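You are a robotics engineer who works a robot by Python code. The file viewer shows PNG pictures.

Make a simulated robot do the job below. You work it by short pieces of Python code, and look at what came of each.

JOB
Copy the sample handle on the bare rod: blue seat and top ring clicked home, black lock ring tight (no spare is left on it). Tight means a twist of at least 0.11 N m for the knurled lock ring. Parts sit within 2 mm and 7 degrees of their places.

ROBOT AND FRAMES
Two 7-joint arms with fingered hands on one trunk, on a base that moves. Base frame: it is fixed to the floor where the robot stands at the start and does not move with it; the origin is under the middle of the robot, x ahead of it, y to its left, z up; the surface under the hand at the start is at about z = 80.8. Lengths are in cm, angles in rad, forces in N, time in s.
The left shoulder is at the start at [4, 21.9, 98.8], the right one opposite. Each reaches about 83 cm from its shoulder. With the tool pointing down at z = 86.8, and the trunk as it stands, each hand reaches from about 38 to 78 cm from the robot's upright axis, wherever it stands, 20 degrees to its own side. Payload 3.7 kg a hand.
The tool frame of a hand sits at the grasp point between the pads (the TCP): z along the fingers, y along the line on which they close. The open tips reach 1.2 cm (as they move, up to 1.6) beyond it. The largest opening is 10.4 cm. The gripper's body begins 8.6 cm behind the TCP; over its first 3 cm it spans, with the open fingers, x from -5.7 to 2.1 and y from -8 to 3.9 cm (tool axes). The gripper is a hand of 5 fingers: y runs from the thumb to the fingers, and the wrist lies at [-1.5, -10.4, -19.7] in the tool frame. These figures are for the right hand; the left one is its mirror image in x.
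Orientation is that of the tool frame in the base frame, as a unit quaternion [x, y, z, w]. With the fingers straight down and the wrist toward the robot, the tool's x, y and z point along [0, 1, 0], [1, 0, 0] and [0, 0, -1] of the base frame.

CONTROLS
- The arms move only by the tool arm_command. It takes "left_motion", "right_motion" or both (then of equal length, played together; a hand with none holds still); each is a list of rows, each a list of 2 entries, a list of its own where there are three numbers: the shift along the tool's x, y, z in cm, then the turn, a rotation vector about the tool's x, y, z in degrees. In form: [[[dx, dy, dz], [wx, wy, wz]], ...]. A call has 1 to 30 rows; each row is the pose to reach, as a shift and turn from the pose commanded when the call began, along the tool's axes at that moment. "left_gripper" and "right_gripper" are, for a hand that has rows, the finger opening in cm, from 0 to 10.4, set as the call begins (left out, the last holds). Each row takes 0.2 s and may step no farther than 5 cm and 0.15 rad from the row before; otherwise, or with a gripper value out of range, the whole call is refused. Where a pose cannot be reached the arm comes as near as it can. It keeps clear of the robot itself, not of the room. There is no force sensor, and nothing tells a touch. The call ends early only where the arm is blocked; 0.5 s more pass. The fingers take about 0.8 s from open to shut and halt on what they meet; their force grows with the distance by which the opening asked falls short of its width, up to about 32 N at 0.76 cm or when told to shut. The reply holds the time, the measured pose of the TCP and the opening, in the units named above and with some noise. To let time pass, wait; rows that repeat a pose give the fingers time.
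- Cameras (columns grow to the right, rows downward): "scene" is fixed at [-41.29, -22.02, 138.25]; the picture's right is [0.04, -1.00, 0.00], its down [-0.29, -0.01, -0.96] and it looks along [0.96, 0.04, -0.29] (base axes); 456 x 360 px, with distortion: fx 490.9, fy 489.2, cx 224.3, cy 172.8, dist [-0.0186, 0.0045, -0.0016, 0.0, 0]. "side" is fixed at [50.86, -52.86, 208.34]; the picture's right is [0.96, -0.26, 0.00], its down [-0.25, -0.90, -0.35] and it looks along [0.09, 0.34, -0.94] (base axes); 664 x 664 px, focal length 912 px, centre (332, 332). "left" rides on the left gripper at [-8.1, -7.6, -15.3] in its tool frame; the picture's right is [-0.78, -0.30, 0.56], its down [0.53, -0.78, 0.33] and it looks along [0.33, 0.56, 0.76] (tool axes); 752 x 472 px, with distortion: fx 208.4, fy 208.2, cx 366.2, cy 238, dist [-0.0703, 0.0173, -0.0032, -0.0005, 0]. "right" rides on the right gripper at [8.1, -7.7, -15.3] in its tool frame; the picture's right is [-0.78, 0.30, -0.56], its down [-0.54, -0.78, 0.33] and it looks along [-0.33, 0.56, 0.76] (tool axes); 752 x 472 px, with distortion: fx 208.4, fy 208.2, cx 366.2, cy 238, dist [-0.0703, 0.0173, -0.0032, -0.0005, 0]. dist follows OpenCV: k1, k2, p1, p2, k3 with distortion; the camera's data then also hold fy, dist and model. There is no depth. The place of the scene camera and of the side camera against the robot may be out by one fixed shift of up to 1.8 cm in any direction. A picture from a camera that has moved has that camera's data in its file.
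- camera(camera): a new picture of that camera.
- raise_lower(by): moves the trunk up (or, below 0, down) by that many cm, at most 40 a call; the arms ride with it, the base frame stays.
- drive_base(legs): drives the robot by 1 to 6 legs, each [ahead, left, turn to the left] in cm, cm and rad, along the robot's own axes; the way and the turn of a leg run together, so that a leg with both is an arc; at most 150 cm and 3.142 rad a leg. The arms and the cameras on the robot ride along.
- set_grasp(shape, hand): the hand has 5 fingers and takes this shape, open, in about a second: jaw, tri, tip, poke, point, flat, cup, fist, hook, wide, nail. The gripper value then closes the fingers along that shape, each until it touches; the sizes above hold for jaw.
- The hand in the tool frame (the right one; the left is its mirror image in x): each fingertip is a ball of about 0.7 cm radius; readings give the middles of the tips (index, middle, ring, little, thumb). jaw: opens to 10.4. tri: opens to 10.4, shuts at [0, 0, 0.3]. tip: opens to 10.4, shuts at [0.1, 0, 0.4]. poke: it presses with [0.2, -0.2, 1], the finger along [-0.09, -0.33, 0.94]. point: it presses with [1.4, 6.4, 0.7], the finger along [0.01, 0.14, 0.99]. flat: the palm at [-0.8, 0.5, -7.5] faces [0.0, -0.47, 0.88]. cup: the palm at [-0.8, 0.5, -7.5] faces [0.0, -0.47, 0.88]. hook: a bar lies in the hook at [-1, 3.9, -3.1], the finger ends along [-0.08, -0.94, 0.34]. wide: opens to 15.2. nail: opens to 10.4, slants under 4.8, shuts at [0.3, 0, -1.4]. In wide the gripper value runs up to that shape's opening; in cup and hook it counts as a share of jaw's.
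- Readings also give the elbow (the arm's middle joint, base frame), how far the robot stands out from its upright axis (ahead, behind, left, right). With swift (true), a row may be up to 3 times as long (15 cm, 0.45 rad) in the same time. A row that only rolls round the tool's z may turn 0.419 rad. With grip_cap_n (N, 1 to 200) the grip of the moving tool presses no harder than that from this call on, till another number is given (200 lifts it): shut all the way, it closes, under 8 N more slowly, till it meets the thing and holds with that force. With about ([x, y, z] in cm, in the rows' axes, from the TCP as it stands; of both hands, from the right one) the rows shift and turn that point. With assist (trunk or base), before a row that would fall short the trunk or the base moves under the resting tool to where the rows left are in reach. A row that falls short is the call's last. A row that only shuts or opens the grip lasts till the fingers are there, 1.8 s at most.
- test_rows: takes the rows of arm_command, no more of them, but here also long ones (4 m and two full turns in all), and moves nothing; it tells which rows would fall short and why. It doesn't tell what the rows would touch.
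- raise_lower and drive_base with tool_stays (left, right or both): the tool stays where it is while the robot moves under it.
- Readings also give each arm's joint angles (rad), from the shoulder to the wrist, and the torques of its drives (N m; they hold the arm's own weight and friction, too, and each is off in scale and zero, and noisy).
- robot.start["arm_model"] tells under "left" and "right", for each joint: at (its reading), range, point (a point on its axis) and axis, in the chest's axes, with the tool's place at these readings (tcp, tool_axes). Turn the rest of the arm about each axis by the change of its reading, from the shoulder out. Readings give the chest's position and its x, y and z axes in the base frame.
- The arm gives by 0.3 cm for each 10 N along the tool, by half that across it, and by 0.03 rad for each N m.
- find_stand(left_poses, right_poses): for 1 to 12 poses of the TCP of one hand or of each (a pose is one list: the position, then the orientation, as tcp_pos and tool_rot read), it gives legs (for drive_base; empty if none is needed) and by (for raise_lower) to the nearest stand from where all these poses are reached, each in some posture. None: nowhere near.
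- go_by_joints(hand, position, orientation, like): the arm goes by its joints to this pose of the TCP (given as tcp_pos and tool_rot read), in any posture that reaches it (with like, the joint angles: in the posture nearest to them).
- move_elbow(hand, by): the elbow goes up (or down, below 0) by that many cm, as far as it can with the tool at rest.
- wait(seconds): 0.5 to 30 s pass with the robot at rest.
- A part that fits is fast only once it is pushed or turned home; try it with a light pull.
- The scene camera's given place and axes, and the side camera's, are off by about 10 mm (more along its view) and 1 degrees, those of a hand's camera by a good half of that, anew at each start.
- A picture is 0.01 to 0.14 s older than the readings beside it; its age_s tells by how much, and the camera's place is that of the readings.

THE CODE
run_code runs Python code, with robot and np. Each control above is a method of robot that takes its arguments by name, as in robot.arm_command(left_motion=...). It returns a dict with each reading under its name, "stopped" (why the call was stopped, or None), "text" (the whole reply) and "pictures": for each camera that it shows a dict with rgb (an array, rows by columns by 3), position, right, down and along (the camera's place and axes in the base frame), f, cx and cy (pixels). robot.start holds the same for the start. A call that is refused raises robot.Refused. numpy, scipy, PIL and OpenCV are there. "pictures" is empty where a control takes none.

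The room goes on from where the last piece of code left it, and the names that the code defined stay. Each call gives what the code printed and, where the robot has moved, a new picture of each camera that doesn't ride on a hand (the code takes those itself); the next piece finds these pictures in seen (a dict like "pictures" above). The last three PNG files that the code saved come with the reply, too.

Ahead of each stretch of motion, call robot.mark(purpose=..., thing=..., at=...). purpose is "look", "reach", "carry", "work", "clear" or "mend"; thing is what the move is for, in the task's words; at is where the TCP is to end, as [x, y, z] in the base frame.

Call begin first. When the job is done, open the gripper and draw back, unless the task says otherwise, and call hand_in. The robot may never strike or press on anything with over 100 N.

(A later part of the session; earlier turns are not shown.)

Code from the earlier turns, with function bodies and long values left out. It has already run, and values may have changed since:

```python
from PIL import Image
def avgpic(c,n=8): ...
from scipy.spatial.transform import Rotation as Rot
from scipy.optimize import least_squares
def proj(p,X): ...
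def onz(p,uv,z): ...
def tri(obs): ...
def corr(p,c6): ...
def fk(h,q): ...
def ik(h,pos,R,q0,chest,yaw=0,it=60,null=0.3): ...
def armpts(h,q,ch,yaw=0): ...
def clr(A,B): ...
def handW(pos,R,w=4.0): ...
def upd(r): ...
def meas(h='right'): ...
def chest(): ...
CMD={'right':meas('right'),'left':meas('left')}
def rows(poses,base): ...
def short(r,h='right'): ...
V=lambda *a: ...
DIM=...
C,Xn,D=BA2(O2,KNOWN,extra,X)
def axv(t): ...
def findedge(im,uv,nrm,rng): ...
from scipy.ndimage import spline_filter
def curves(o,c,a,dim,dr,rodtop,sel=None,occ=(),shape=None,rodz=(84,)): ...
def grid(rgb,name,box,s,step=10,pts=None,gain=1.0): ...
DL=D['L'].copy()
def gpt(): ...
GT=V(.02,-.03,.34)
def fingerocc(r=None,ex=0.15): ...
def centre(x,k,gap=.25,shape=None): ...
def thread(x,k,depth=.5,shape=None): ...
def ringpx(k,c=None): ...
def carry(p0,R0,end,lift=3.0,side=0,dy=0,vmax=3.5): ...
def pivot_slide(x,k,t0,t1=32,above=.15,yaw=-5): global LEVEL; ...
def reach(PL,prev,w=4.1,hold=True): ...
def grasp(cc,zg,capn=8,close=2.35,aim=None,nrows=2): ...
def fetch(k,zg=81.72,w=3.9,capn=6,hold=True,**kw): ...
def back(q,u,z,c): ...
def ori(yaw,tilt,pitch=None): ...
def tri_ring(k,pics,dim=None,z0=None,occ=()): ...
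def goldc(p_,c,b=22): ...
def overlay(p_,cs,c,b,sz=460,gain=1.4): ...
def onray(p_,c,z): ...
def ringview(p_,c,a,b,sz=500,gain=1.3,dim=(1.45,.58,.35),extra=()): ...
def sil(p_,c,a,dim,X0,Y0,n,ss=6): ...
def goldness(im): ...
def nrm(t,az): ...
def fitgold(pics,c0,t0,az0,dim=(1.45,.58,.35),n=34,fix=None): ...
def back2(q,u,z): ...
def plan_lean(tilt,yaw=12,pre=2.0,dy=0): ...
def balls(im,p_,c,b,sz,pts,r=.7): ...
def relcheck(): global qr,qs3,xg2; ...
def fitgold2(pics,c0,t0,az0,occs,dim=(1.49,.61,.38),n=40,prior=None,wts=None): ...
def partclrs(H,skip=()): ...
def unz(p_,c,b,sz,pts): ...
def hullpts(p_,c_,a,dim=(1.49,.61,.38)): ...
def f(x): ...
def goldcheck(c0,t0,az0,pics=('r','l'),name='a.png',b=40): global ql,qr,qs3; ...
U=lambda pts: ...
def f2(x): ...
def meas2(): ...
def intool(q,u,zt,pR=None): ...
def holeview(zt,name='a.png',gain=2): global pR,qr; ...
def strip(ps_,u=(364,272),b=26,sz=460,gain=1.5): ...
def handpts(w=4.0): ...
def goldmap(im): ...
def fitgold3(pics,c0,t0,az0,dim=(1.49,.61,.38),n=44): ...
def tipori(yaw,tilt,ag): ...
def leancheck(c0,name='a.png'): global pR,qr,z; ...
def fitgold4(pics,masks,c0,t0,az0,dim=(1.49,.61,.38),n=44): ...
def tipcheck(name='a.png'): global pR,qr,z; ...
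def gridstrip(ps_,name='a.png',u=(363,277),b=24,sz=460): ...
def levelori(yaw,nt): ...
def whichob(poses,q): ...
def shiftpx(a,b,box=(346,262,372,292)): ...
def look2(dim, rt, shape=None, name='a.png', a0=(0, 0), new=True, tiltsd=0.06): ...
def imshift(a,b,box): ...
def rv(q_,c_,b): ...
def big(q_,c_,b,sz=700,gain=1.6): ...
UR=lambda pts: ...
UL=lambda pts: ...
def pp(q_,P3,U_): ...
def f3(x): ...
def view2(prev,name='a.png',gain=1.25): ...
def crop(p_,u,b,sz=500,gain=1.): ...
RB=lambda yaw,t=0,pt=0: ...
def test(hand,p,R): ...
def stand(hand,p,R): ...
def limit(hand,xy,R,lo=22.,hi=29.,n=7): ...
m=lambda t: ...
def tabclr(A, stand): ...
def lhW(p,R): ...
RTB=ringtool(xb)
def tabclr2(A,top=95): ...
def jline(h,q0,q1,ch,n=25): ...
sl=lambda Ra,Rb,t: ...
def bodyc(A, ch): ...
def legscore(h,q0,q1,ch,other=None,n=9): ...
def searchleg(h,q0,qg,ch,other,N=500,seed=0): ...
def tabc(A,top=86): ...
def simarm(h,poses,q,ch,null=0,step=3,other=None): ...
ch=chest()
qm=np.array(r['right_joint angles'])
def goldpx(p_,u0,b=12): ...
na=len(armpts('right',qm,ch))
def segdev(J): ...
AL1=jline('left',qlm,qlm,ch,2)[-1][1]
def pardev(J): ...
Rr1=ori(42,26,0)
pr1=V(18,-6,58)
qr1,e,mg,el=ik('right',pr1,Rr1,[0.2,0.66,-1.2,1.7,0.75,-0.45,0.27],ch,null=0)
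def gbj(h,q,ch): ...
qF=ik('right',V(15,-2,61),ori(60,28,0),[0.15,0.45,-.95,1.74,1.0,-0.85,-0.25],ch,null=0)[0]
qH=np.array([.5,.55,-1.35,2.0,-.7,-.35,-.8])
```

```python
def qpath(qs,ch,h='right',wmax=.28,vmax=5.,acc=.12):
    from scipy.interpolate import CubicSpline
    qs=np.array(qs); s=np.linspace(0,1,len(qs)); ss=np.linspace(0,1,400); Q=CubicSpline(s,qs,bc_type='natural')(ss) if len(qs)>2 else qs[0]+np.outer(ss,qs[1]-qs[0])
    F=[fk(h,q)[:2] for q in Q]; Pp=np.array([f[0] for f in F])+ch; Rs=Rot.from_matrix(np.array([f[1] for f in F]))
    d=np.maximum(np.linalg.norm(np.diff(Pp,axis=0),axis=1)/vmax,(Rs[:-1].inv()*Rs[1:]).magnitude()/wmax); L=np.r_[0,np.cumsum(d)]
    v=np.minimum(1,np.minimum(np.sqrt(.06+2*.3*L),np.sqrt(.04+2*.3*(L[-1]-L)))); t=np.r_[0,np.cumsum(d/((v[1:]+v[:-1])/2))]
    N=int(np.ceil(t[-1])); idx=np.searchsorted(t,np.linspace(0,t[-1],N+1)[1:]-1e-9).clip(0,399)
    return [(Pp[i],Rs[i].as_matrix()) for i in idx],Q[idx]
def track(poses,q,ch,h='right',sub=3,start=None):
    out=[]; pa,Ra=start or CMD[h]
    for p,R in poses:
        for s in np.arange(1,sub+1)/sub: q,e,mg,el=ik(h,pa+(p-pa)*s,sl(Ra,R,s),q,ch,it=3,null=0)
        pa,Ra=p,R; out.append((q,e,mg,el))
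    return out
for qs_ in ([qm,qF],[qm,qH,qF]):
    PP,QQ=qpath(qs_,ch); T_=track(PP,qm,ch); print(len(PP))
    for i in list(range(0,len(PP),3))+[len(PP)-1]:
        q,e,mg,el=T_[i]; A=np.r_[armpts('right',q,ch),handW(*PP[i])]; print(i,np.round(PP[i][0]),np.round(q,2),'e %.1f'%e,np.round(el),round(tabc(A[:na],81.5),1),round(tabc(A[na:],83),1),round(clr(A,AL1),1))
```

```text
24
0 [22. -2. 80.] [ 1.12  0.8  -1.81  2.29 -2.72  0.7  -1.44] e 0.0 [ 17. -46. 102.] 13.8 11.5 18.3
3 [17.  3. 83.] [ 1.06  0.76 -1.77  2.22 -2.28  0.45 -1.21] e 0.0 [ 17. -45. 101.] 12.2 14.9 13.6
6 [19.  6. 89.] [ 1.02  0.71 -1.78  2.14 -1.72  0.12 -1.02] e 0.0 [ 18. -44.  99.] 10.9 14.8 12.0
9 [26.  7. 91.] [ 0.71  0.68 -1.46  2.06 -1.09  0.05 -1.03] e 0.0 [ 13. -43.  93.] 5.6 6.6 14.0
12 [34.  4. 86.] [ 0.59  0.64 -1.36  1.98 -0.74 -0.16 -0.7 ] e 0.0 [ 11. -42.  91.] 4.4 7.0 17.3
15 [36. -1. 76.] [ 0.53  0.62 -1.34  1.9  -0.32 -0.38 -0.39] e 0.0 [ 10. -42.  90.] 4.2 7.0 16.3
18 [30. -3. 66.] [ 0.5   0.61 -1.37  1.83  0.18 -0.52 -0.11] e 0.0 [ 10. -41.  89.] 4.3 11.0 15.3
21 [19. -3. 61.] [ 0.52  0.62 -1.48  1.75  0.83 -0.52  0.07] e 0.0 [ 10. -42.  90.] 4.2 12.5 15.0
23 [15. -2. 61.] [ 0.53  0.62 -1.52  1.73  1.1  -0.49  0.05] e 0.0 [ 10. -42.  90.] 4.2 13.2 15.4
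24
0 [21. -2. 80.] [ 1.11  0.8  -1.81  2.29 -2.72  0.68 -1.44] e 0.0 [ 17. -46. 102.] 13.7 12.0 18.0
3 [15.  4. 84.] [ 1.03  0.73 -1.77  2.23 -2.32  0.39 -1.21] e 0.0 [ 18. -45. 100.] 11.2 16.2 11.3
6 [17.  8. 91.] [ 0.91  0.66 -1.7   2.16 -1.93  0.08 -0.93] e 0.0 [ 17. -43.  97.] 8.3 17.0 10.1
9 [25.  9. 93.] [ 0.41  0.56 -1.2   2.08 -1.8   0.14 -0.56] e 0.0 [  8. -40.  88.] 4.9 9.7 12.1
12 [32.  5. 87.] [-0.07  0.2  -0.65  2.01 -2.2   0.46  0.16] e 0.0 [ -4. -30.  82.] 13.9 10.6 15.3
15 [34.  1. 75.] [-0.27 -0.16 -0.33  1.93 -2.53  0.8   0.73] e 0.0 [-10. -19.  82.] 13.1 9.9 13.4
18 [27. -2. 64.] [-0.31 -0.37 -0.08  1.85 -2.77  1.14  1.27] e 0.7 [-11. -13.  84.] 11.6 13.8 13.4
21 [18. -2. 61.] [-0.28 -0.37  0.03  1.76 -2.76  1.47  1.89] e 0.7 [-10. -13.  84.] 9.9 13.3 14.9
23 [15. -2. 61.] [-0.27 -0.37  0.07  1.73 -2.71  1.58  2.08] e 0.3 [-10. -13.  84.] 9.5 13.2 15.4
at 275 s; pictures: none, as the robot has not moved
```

```python
def arm_at(s): return qm[:4]+(qF[:4]-qm[:4])*s
var={'early':[qm,np.r_[arm_at(.15),-2.5,.0,-1.2],np.r_[arm_at(.35),-1.9,-.45,-1.0],np.r_[arm_at(.55),-.9,-.6,-.8],np.r_[arm_at(.8),.1,-.7,-.5],qF],
     'late':[qm,np.r_[arm_at(.2),-1.9,.5,-1.3],np.r_[arm_at(.4),-.9,.35,-1.1],np.r_[arm_at(.6),-.3,-.05,-.8],np.r_[arm_at(.8),.3,-.55,-.5],qF]}
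for k,qs_ in var.items():
    PP,QQ=qpath(qs_,ch); T_=track(PP,qm,ch); print(k,len(PP))
    for i in list(range(0,len(PP),2))+[len(PP)-1]:
        q,e,mg,el=T_[i]; A=np.r_[armpts('right',q,ch),handW(*PP[i])]; print(i,np.round(PP[i][0]),np.round(q,2),'e %.1f'%e,np.round(el),round(tabc(A[:na],81.5),1),round(tabc(A[na:],83),1),round(clr(A,AL1),1),round(bodyc(A[na:],ch),1))
```

```text
early 25
0 [22. -2. 81.] [ 1.11  0.81 -1.79  2.29 -2.76  0.65 -1.45] e 0.0 [ 17. -46. 102.] 13.7 11.9 18.2 8.4
2 [18.  3. 86.] [ 1.04  0.79 -1.73  2.26 -2.64  0.32 -1.34] e 0.0 [ 17. -46. 101.] 12.2 15.6 14.4 9.5
4 [17.  6. 94.] [ 0.96  0.76 -1.67  2.21 -2.45 -0.06 -1.19] e 0.0 [ 16. -45.  99.] 10.3 16.1 14.1 8.4
6 [ 21.   5. 100.] [ 0.82  0.73 -1.54  2.15 -2.24 -0.3  -1.02] e 0.0 [ 15. -44.  96.] 7.6 15.6 17.9 11.5
8 [ 28.   3. 101.] [ 0.63  0.68 -1.35  2.09 -1.92 -0.38 -0.91] e 0.0 [ 12. -43.  92.] 5.0 10.9 20.5 12.9
10 [35. -0. 98.] [ 0.47  0.63 -1.19  2.04 -1.43 -0.38 -0.97] e 0.0 [  9. -42.  89.] 4.4 5.8 22.6 14.1
12 [40. -3. 91.] [ 0.45  0.61 -1.19  2.   -0.95 -0.49 -0.96] e 0.0 [  9. -41.  89.] 4.5 3.1 24.0 14.8
14 [41. -5. 82.] [ 0.43  0.59 -1.18  1.95 -0.56 -0.59 -0.82] e 0.0 [  8. -41.  88.] 4.7 1.1 22.1 15.1
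16 [38. -7. 73.] [ 0.38  0.58 -1.16  1.89 -0.23 -0.65 -0.65] e 0.0 [  7. -41.  88.] 5.1 2.0 19.9 12.9
18 [33. -7. 66.] [ 0.33  0.56 -1.14  1.84  0.1  -0.7  -0.48] e 0.0 [  6. -40.  87.] 5.9 8.4 18.3 8.0
20 [26. -6. 61.] [ 0.29  0.55 -1.12  1.79  0.46 -0.73 -0.33] e 0.0 [  5. -40.  86.] 6.6 11.3 17.0 4.5
22 [18. -3. 60.] [ 0.24  0.55 -1.1   1.75  0.86 -0.75 -0.22] e 0.0 [  4. -40.  86.] 7.4 12.5 15.7 3.2
24 [15. -2. 61.] [ 0.21  0.55 -1.09  1.73  1.06 -0.76 -0.19] e 0.0 [  3. -40.  86.] 7.9 13.2 15.4 3.4
24 [15. -2. 61.] [ 0.21  0.55 -1.09  1.73  1.06 -0.76 -0.19] e 0.0 [  3. -40.  86.] 7.9 13.2 15.4 3.4
late 24
0 [22. -2. 80.] [ 1.12  0.8  -1.81  2.29 -2.72  0.7  -1.44] e 0.0 [ 17. -46. 102.] 13.8 11.5 18.3 8.9
2 [18.  0. 81.] [ 1.1   0.77 -1.81  2.24 -2.41  0.56 -1.31] e 0.0 [ 18. -46. 102.] 13.0 14.6 15.9 9.0
4 [15.  3. 84.] [ 1.09  0.73 -1.82  2.19 -1.98  0.39 -1.19] e 0.0 [ 18. -45. 101.] 12.1 15.0 12.0 7.2
6 [15.  5. 87.] [ 1.04  0.71 -1.79  2.14 -1.38  0.29 -1.29] e 0.0 [ 18. -44. 100.] 11.1 14.8 10.2 7.3
8 [18.  7. 90.] [ 0.84  0.7  -1.59  2.1  -0.96  0.34 -1.24] e 0.0 [ 15. -44.  96.] 7.6 10.2 10.6 6.9
10 [23.  7. 90.] [ 0.69  0.67 -1.45  2.05 -0.68  0.27 -1.08] e 0.0 [ 13. -43.  93.] 5.4 8.2 11.6 9.1
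12 [29.  6. 88.] [ 0.58  0.64 -1.34  1.99 -0.46  0.09 -0.88] e 0.0 [ 11. -42.  91.] 4.4 9.3 14.8 12.6
14 [34.  3. 81.] [ 0.5   0.61 -1.27  1.94 -0.26 -0.15 -0.68] e 0.0 [ 10. -42.  89.] 4.3 10.5 15.2 13.7
16 [34. -1. 73.] [ 0.44  0.6  -1.25  1.88 -0.02 -0.38 -0.48] e 0.0 [  9. -41.  89.] 4.6 8.4 15.1 10.6
18 [30. -3. 66.] [ 0.41  0.59 -1.25  1.83  0.27 -0.55 -0.29] e 0.0 [  8. -41.  88.] 4.8 11.0 15.4 6.3
20 [23. -4. 61.] [ 0.39  0.59 -1.28  1.78  0.65 -0.62 -0.14] e 0.0 [  7. -41.  88.] 5.1 11.9 15.2 3.7
22 [16. -2. 61.] [ 0.37  0.6  -1.3   1.74  1.02 -0.63 -0.08] e 0.0 [  7. -41.  88.] 5.3 13.0 15.3 3.3
23 [15. -2. 61.] [ 0.37  0.6  -1.3   1.73  1.1  -0.63 -0.08] e 0.0 [  7. -41.  88.] 5.4 13.2 15.4 3.4
at 275 s; pictures: none, as the robot has not moved
```

```python
PP,QQ=qpath(var['late'],ch); PP[-1]=(V(15,-2,61),ori(60,28,0))
tt=robot.test_rows(right_motion=rows(PP,CMD['right']))['text']; print(tt)
if 'every row is in reach' in tt:
    r=upd(robot.arm_command(right_motion=rows(PP,CMD['right']),swift=True)); CMD['right']=PP[-1]; print(r['text'])
    pr=avgpic('right',3); pl=avgpic('left',3)
    Image.fromarray(np.concatenate([np.asarray(pr['rgb']),np.asarray(pl['rgb'])],0).astype(np.uint8)).resize((1128,1416),Image.LANCZOS).save('c.png')
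```

```text
right hand would fall short: row 13, 14, 15, 16, 17, 18, 19, 20 (row 13: joint 5 at its end (1 is at the shoulder); short by 1.4 cm and 2.234 rad; another posture of the arm reaches the last pose; with assist the robot looks for a place from which the rows are in reach)
right fingertips at the last pose, as now bent (base frame): [[15.8, -0.3, 60.6], [17.7, -4.0, 65.3], [19.1, -5.0, 65.1], [20.2, -5.8, 65.1], [13.8, -3.7, 60.7]]
at 275 s; pictures: scene, side
```

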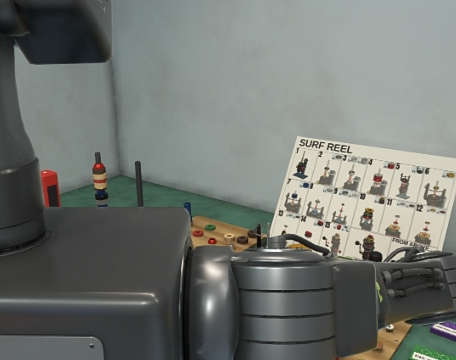

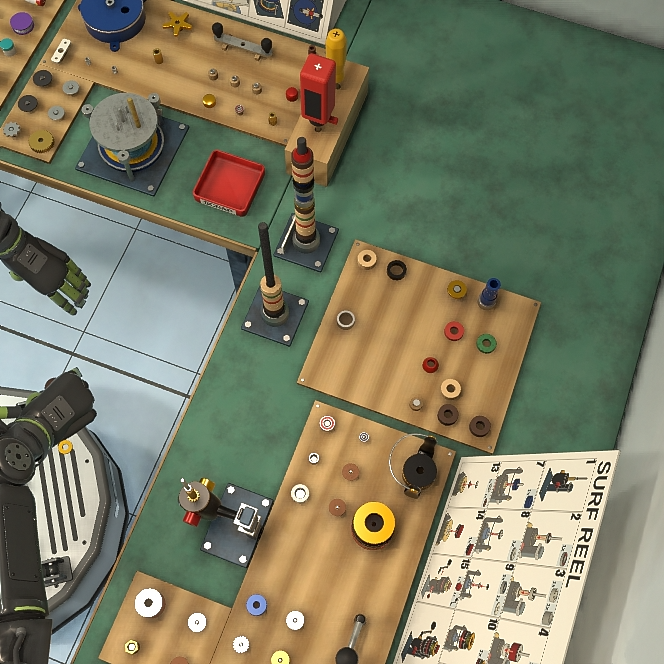

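```python
def rowsU(poses,base):
    rr=rows(poses,base); prev=np.zeros(3)
    for r_ in rr:
        w=np.array(r_[1]); n=np.linalg.norm(w)
        if n>1e-6:
            w2=w*(1-360/n)
            if np.linalg.norm(w2-prev)<np.linalg.norm(w-prev): w=w2
        r_[1]=np.round(w,3).tolist(); prev=w
    return rr
rr=rowsU(PP,CMD['right']); print([np.round(x[1]).tolist() for x in rr])
tt=robot.test_rows(right_motion=rr)['text']; print(tt)
```

```text
[[3.0, 4.0, 4.0], [8.0, 12.0, 10.0], [15.0, 21.0, 18.0], [22.0, 32.0, 29.0], [29.0, 42.0, 39.0], [36.0, 51.0, 50.0], [43.0, 60.0, 61.0], [50.0, 68.0, 72.0], [57.0, 77.0, 84.0], [63.0, 86.0, 95.0], [67.0, 95.0, 107.0], [70.0, 107.0, 119.0], [70.0, 118.0, 130.0], [68.0, 130.0, 142.0], [64.0, 142.0, 154.0], [58.0, 154.0, 166.0], [49.0, 165.0, 180.0], [35.0, 174.0, 195.0], [17.0, 179.0, 213.0], [-9.0, 176.0, 234.0], [-44.0, 159.0, 257.0], [-94.0, 119.0, 278.0], [-138.0, 69.0, 283.0], [-161.0, 36.0, 280.0]]
every row is in reach
right fingertips at the last pose, as now bent (base frame): [[15.8, -0.3, 60.6], [17.7, -4.0, 65.3], [19.1, -5.0, 65.1], [20.2, -5.8, 65.1], [13.8, -3.7, 60.7]]
at 275 s; pictures: scene, side
```

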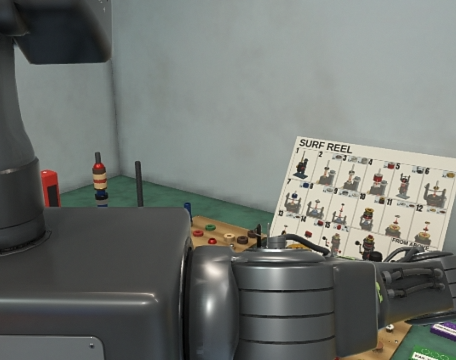

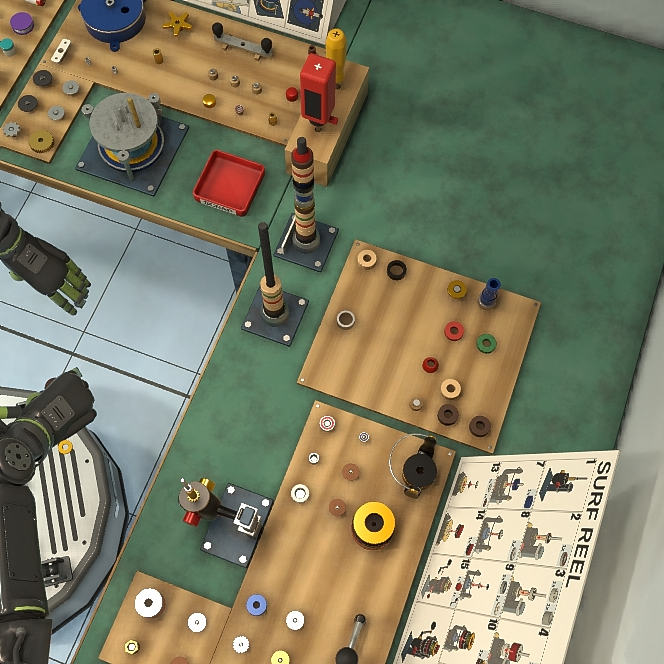

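```python
r=upd(robot.arm_command(right_motion=rows(PP[:11],CMD['right']),swift=True)); CMD['right']=PP[10]; short(r)
assert not r['stopped'] and np.linalg.norm(meas()[0]-PP[10][0])<1.5
rr=rowsU(PP[11:],CMD['right']); print(np.linalg.norm(rr[-1][1]))
tt=robot.test_rows(right_motion=rr)['text']; assert 'every row is in reach' in tt,tt
r=upd(robot.arm_command(right_motion=rr,swift=True)); CMD['right']=PP[-1]; short(r)
pr=avgpic('right',3); pl=avgpic('left',3)
Image.fromarray(np.concatenate([np.asarray(pr['rgb']),np.asarray(pl['rgb'])],0).astype(np.uint8)).resize((1128,1416),Image.LANCZOS).save('c.png')
```

```text
t 278.1 stop None tcp [22.57  7.2  90.46] err [ 0.015 -0.143 -0.037] rot [ 0.25  0.05 -0.12] w 2.67 elbow [12.89, -42.96, 92.67] chest z 112.94
   q [0.675, 0.672, -1.426, 2.049, -0.717, 0.279, -1.051] tq [9.02, 0.09, 4.73, 5.28, 0.47, 0.05, 0.0] tips [-0.01, 1.88, 0.39] [-0.03, -2.11, 0.33]
185.99436465656694
t 281.6 stop None tcp [15.02 -2.01 60.97] err [ 0.02 -0.01 -0.03] rot [-0.01 -0.21  0.01] w 2.64 elbow [7.08, -41.26, 87.85] chest z 112.94
   q [0.396, 0.6, -1.335, 1.726, 1.096, -0.606, -0.061] tq [7.32, 0.4, 3.07, 5.64, 0.45, 0.5, -0.04] tips [-0.01, 1.88, 0.39] [0.07, -2.02, 0.24]
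at 282 s; pictures: scene, side, c.png
```

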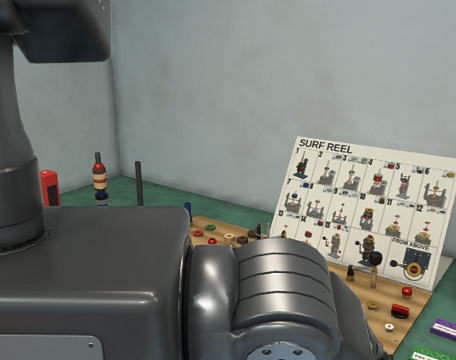

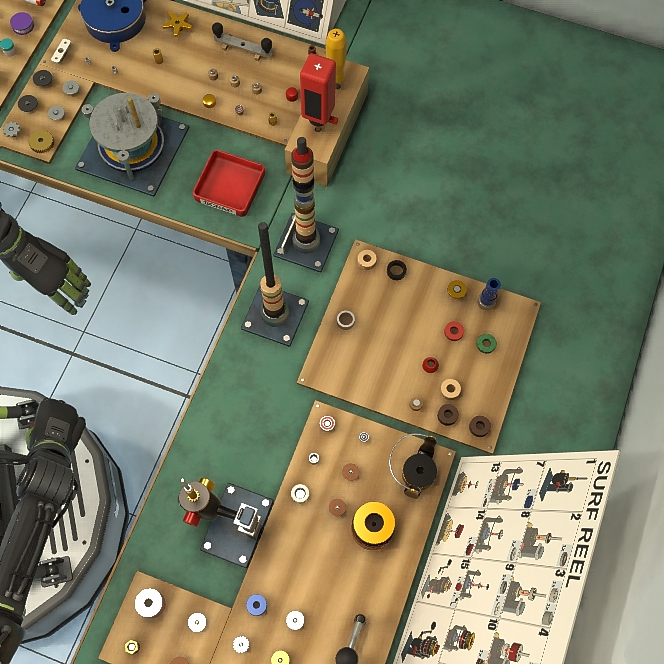

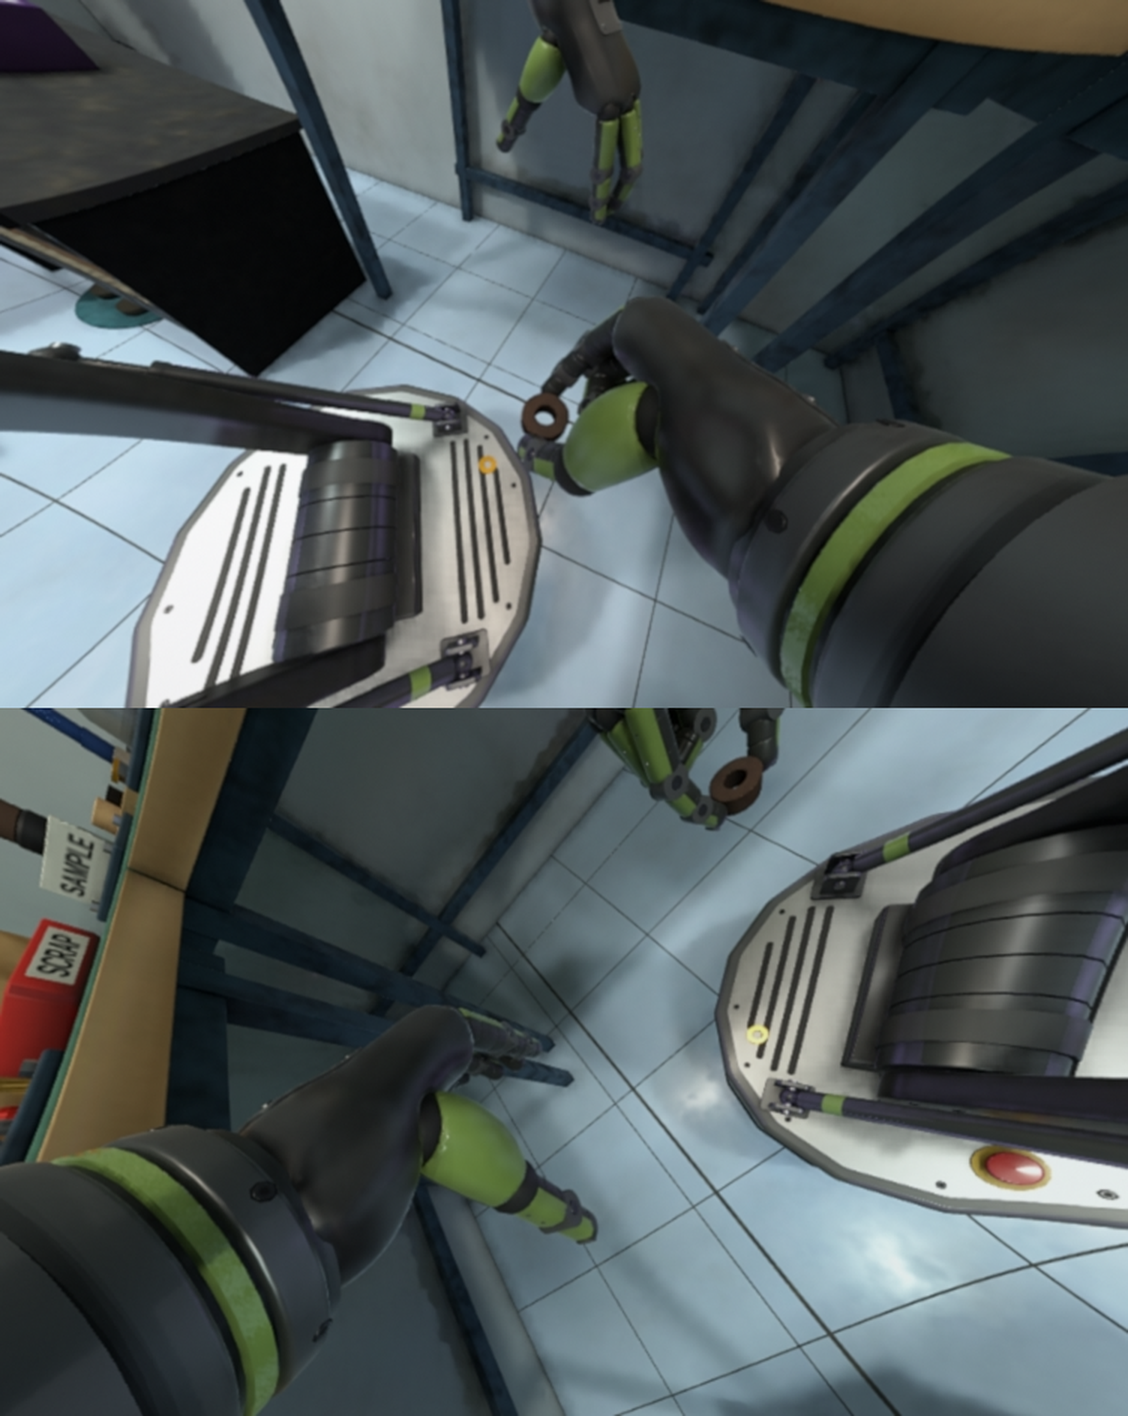

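```python
qn=np.array(r['right_joint angles']); A=jline('right',qn,qn,ch,2)[-1][1]; print([round(tabc(A-[0,0,dz,0],82),1) for dz in(0,5,10,15,20,28)])
VW=[(corr(pr,C['right']),goldpx(pr,(325,310))),(corr(pl,C['left']+DL),goldpx(pl,(505,218)))]; print(tri(VW))
r=upd(robot.raise_lower(by=-28)); print(r['text'])
CMD['right']=meas('right'); CMD['left']=meas('left'); ch=chest()
pr=avgpic('right',4); pl=avgpic('left',4)
Image.fromarray(np.concatenate([np.asarray(pr['rgb']),np.asarray(pl['rgb'])],0).astype(np.uint8)).resize((1128,1416),Image.LANCZOS).save('c.png')
```

```text
[4.8, 3.3, 3.2, 3.3, 4.9, 10.4]
(array([10.97 ,  4.962, 25.234]), [array([ 0.2, -0. ]), array([0.2, 0. ])])
clock: 285.6
left_tcp_pos: [20.33, 21.18, 35.49]
left_tool_rot: [0.913, 0.393, -0.026, -0.105]
left_gripper_width: 10.36
left_shape: jaw
left_fingertips: [[-0.61, 5.83, 0.3], [1.09, 5.88, 0.37], [2.79, 6.04, 0.06], [4.26, 5.71, -1.98], [0.0, -5.92, 0.23]]
left_joint angles: [-0.326, 0.672, -0.248, 2.047, 0.616, -1.084, -0.323]
left_joint torques: [2.47, 5.21, 3.52, 5.51, 0.09, 0.69, -0.05]
left_elbow: [-9.92, 38.26, 60.69]
right_tcp_pos: [15.0, -2.03, 33.04]
right_tool_rot: [0.25, 0.938, 0.062, -0.233]
right_gripper_width: 2.64
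right_shape: tip
right_fingertips: [[-0.01, 1.88, 0.39], [-0.8, -0.31, -5.43], [-2.53, -0.62, -6.18], [-3.57, -0.64, -6.66], [0.07, -2.02, 0.24]]
right_joint angles: [0.382, 0.597, -1.319, 1.723, 1.094, -0.613, -0.072]
right_joint torques: [6.42, 0.63, 3.12, 5.8, 0.4, 0.49, -0.08]
right_elbow: [7.0, -41.01, 59.84]
trunk travel left (down, up): [-8.6, 38.5]
robot x, y, heading: [-7.84, -3.11, -0.001]
stands out: [36.2, 46.6, 49.0, 45.2]
chest position: [-7.79, -3.01, 85.05]
chest axes: [[1.0, -0.0002, 0.0009], [0.0002, 1.0, -0.0006], [-0.0009, 0.0006, 1.0]]
at 286 s; pictures: scene, side, c.png
```

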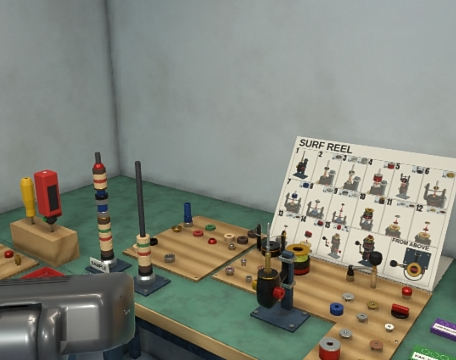

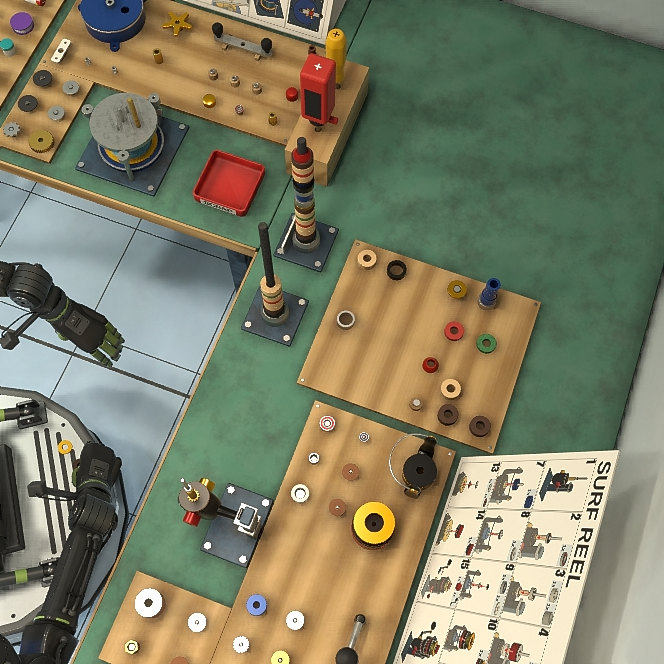

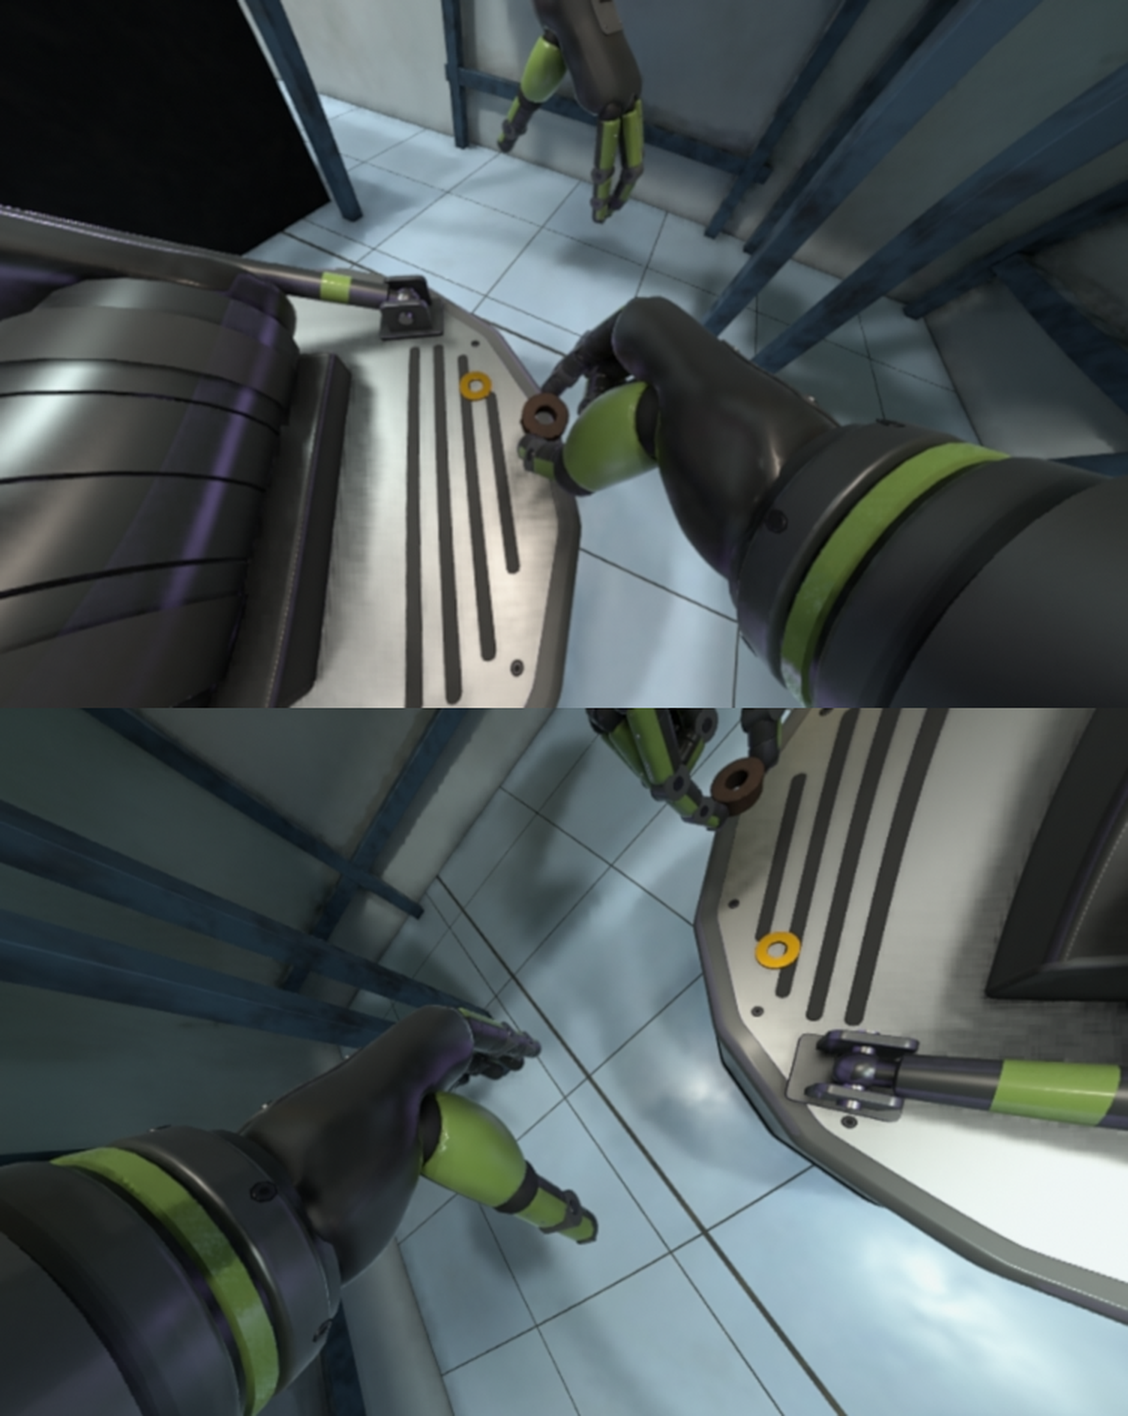

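```python
pr=avgpic('right',6); pl=avgpic('left',6); qr=corr(pr,C['right']); ql=corr(pl,C['left']+DL)
a=np.asarray(grid(pr['rgb'],'a.png',(260,215,380,305),6,step=10,gain=1.2)); b=np.asarray(grid(pl['rgb'],'b.png',(465,115,585,220),6,step=10,gain=1.2))
ur=goldpx(pr,(317,257),14); ul=goldpx(pl,(518,161),18); print(ur,ul); gt_,res_=tri([(qr,ur),(ql,ul)]); print(gt_,res_)
for yw in (60,75,90,110):
  for tl in (0,28):
    R=ori(yw,tl,0); lo,hi=22,28
    for i in range(8):
        mid=(lo+hi)/2
        if 'every row is in reach' in test('right',V(gt_[0],gt_[1],mid)-R@GT,R): hi=mid
        else: lo=mid
    print(yw,tl,'lowest tip centre %.2f'%hi,test('right',V(gt_[0],gt_[1],hi-.3)-R@GT,R).split('\n')[0][:260])
```

```text
[316.264 257.106] [518.315 161.273]
[10.888  4.995 24.85 ] [array([ 0.5, -0.1]), array([0.7, 0. ])]
60 0 lowest tip centre 25.98 right hand would fall short: row 1 (row 1: the arm would meet the robot's body; short by 0.8 cm and 0.035 rad; no clear posture reaches the last pose from here; it does with the base -10.0 cm ahead and 0.0 to the left; with assist the robot looks for a place f
60 28 lowest tip centre 26.08 right hand would fall short: row 1 (row 1: the arm would meet the robot's body; short by 0.8 cm and 0.0 rad; no clear posture reaches the last pose from here; it does with the base -10.0 cm ahead and 0.0 to the left; with assist the robot looks for a place fro
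75 0 lowest tip centre 25.98 right hand would fall short: row 1 (row 1: the arm would meet the robot's body; short by 0.8 cm and 0.035 rad; no clear posture reaches the last pose from here; it does with the base -10.0 cm ahead and 0.0 to the left; with assist the robot looks for a place f
75 28 lowest tip centre 26.17 right hand would fall short: row 1 (row 1: the arm would meet the robot's body; short by 0.6 cm and 0.017 rad; no clear posture reaches the last pose from here; it does with the base -10.0 cm ahead and 0.0 to the left; with assist the robot looks for a place f
90 0 lowest tip centre 26.01 right hand would fall short: row 1 (row 1: the arm would meet the robot's body; short by 0.7 cm and 0.052 rad; no clear posture reaches the last pose from here; it does with the base -10.0 cm ahead and 0.0 to the left; with assist the robot looks for a place f
90 28 lowest tip centre 26.12 right hand would fall short: row 1 (row 1: the arm would meet the robot's body; short by 0.8 cm and 0.035 rad; no clear posture reaches the last pose from here; it does with the base 0.0 cm ahead and 30.0 to the left; with assist the robot looks for a place fr
110 0 lowest tip centre 26.01 right hand would fall short: row 1 (row 1: the arm would meet the robot's body; short by 0.8 cm and 0.07 rad; no clear posture reaches the last pose from here; it does with the base -10.0 cm ahead and 0.0 to the left; with assist the robot looks for a place fr
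110 28 lowest tip centre 26.12 right hand would fall short: row 1 (row 1: the arm would meet the robot's body; short by 0.8 cm and 0.052 rad; no clear posture reaches the last pose from here; it does with the base 0.0 cm ahead and 30.0 to the left; with assist the robot looks for a place fr
at 286 s; pictures: scene, side, a.png, b.png
```

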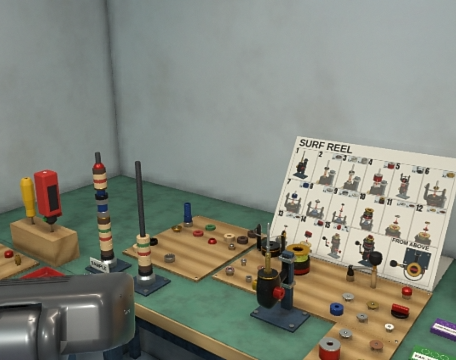

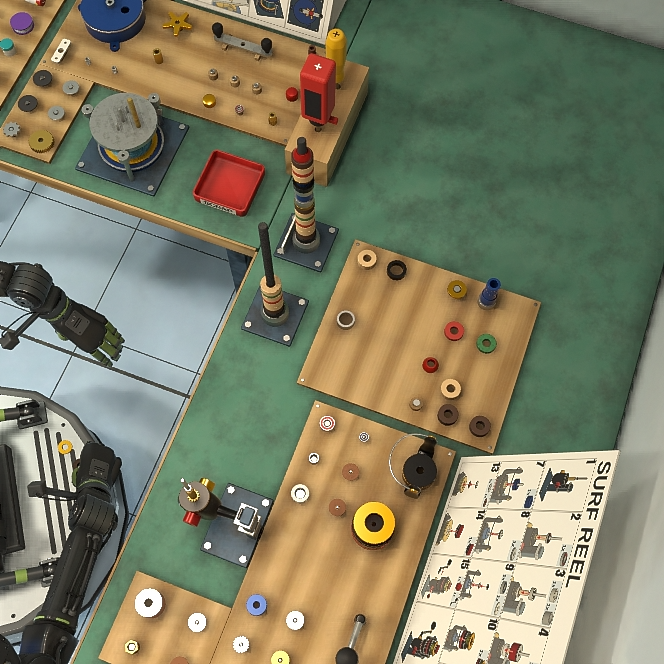

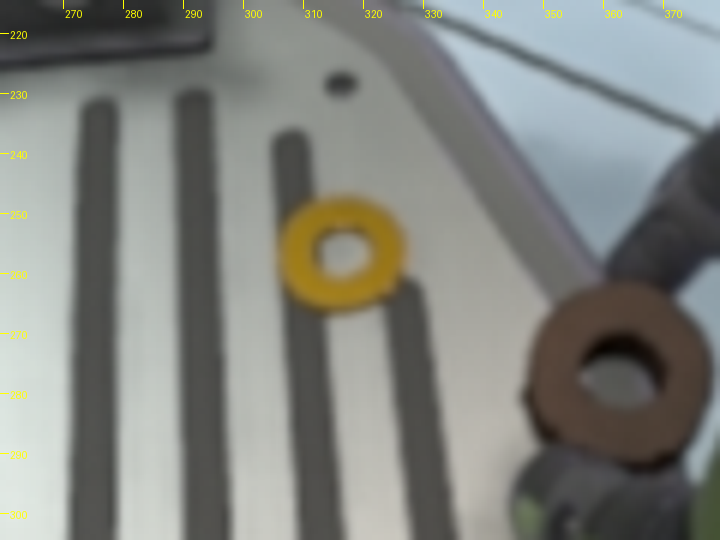

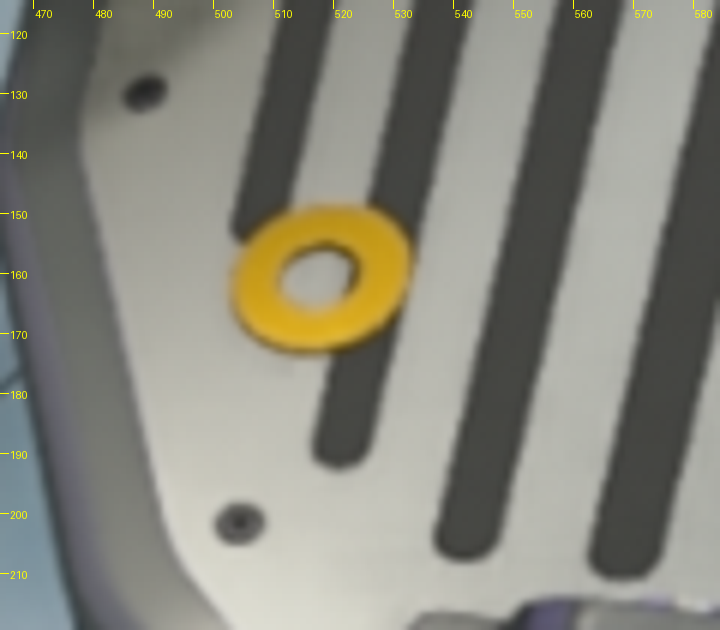

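```python
import re
def shortby(p,R,hand='right'):
    t=test(hand,p,R).split('\n')[0]; m_=re.search(r'short by ([\d.]+) cm and ([\d.]+) rad',t); return (float(m_.group(1)),float(m_.group(2))) if m_ else 0
R=ori(75,28,0)
for z in (26.3,26.1,25.9,25.5,25,24,23): print(z,shortby(V(10.9,5,z)-R@GT,R))
R=ori(75,0,0)
for z in (26.3,26.1,25.9,25.5,25,24,23): print(z,shortby(V(10.9,5,z)-R@GT,R))
R=ori(75,0,0)
for x_ in (7,13,15,16,17,18,19,20,22):
    lo,hi=16,28
    for i in range(7):
        mid=(lo+hi)/2
        if shortby(V(x_,0,mid)-R@GT,R)==0: hi=mid
        else: lo=mid
    print(x_,'%.2f'%hi)
for a_,b_ in (((316.3,228.4),(504.3,201.6)),((275.8,230.5),(568.5,211.2)),((291.6,229),(542,208.2)),((307.6,235.8),(521.2,192.6))):
    print(tri([(qr,np.array(a_)-.5),(ql,np.array(b_)-.5)]))
print('rim',np.round(onz(qr,[(350,263),(368,330),(372,400)],24.5),1),np.round(onz(qr,[(356,258),(385,345),(380,400)],23.5),1))
```

```text
26.3 0
26.1 (0.3, 0.0)
25.9 (0.6, 0.017)
25.5 (1.2, 0.035)
25 (1.9, 0.035)
24 (3.2, 0.07)
23 (4.3, 0.087)
26.3 0
26.1 0
25.9 (0.4, 0.017)
25.5 (1.0, 0.052)
25 (1.7, 0.087)
24 (3.0, 0.14)
23 (4.3, 0.192)
7 26.03
13 25.94
15 25.94
16 25.94
17 25.94
18 25.94
19 25.94
20 25.19
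22 22.84
(array([11.288,  9.78 , 24.978]), [array([ 0.9, -0.1]), array([1.3, 0.1])])
(array([ 5.579,  9.982, 25.058]), [array([ 0.6, -0. ]), array([1.1, 0.1])])
(array([ 7.762, 10.01 , 25.048]), [array([ 0.7, -0. ]), array([1.1, 0.1])])
(array([ 9.935,  8.575, 25.031]), [array([ 0.7, -0.1]), array([1. , 0.1])])
rim [[ 15.3   3.6  24.5]
 [ 15.8  -5.4  24.5]
 [ 14.8 -12.2  24.5]] [[ 16.4   4.8  23.5]
 [ 17.7  -7.3  23.5]
 [ 15.8 -12.5  23.5]]
at 286 s; pictures: scene, side
```

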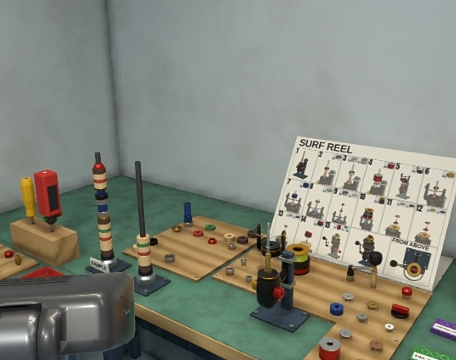

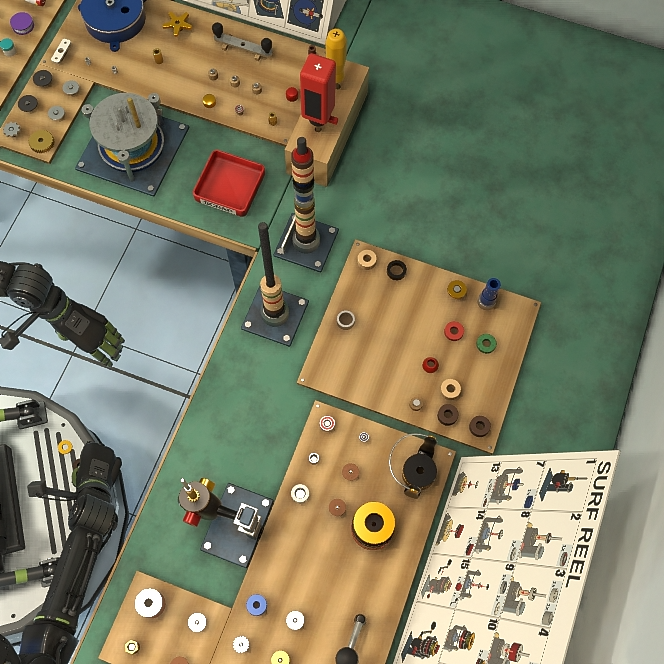

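```python
def fit2(pics,c0,dim,occ=(),shape=None,a0=(0,0),ranges=(2,1.3,1.0),camsd=.002,tiltsd=.02,name=None,b=22,zsd=.6):
    ims=[[spline_filter(np.asarray(p['rgb'],float)[...,i],3) for i in range(3)] for p in pics]; n=len(pics); x=np.r_[c0,a0,np.zeros(2*n)]
    def cv_(i,x,sel,oc): return curves(pics[i]['position'],x[:3],axv(x[3:5]),dim,np.r_[x[5+2*i:7+2*i],0],None,sel,oc,shape)
    for rng in ranges:
        E=[]
        for i in range(n):
            cv,sel=cv_(i,x,None,occ); A=proj(pics[i],np.concatenate([v[0] for v in cv.values()])); B=proj(pics[i],np.concatenate([v[1] for v in cv.values()]))
            t=B-A; t/=np.linalg.norm(t,axis=1,keepdims=True); nr=np.c_[-t[:,1],t[:,0]]; off,w=findedge(ims[i],A,nr,rng); E.append((sel,A+off[:,None]*nr,nr,w))
        def f(x):
            r=np.concatenate([((proj(pics[i],np.concatenate([v[0] for v in cv_(i,x,E[i][0],())[0].values()]))-E[i][1])*E[i][2]).sum(1)*np.sqrt(E[i][3])/.35 for i in range(n)])
            return np.r_[np.sign(r)*np.sqrt(np.log1p(r**2)),(x[:3]-c0)/[.8,.8,zsd],(x[3:5]-a0)/tiltsd,x[5:]/.03]
        x=least_squares(f,x,max_nfev=15).x
    if name:
        tl=[]
        for i in range(n):
            A=proj(pics[i],np.concatenate([v[0] for v in cv_(i,x,E[i][0],())[0].values()])); u=proj(pics[i],x[:3])[0].astype(int)
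            tl.append(np.asarray(grid(pics[i]['rgb'],name,(u[0]-b,u[1]-b,u[0]+b,u[1]+b),500/(2*b),step=0,pts=A,gain=1.3))[:498,:498])
        Image.fromarray(np.concatenate(tl,1)).save(name)
    return x
p2,R2_=meas2(); print('tool by camera',p2,'reading',meas()[0])
xb2=fit2([qr,ql],p2+R2_@RTB,DIM['brown'],fingerocc(ex=.08),dict(lead=.15),tiltsd=.08,name='a.png',b=26); print('brown',xb2,'expected',p2+R2_@RTB)
xg=fit2([qr,ql],V(10.89,5,25.0),(1.48,.62,.25),name='b.png'); print('gold',xg)
for q_ in (qr,ql): print('single',fit2([q_],xg[:3],(1.48,.62,.25),zsd=2))
def dark(p_,u0,b=5):
    im=np.asarray(p_['rgb'],float).mean(2); u=np.round(u0).astype(int); s=im[u[1]-b:u[1]+b+1,u[0]-b:u[0]+b+1]; w=np.clip(np.median(s[[0,-1]])-15-s,0,None); yy,xx=np.mgrid[-b:b+1,-b:b+1]
    return u+np.array([(w*xx).sum(),(w*yy).sum()])/w.sum()
print('screw',tri([(qr,dark(pr,(316,228),4)),(ql,dark(pl,(504,201),6))]))
```

```text
tool by camera [14.83  -1.914 32.787] reading [15.   -2.03 33.04]
brown [14.92  -1.931 33.078 -0.014 -0.043 -0.031 -0.026 -0.02  -0.   ] expected [14.91  -1.844 33.115]
gold [10.96   4.977 24.983  0.008 -0.036 -0.069 -0.082 -0.03   0.007]
single [10.846  5.482 24.083  0.013 -0.021  0.005 -0.035]
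single [11.039  4.954 24.958 -0.    -0.025 -0.028  0.043]
screw (array([11.283,  9.791, 24.785]), [array([ 0.3, -0. ]), array([0.5, 0.1])])
at 286 s; pictures: a.png, b.png
```

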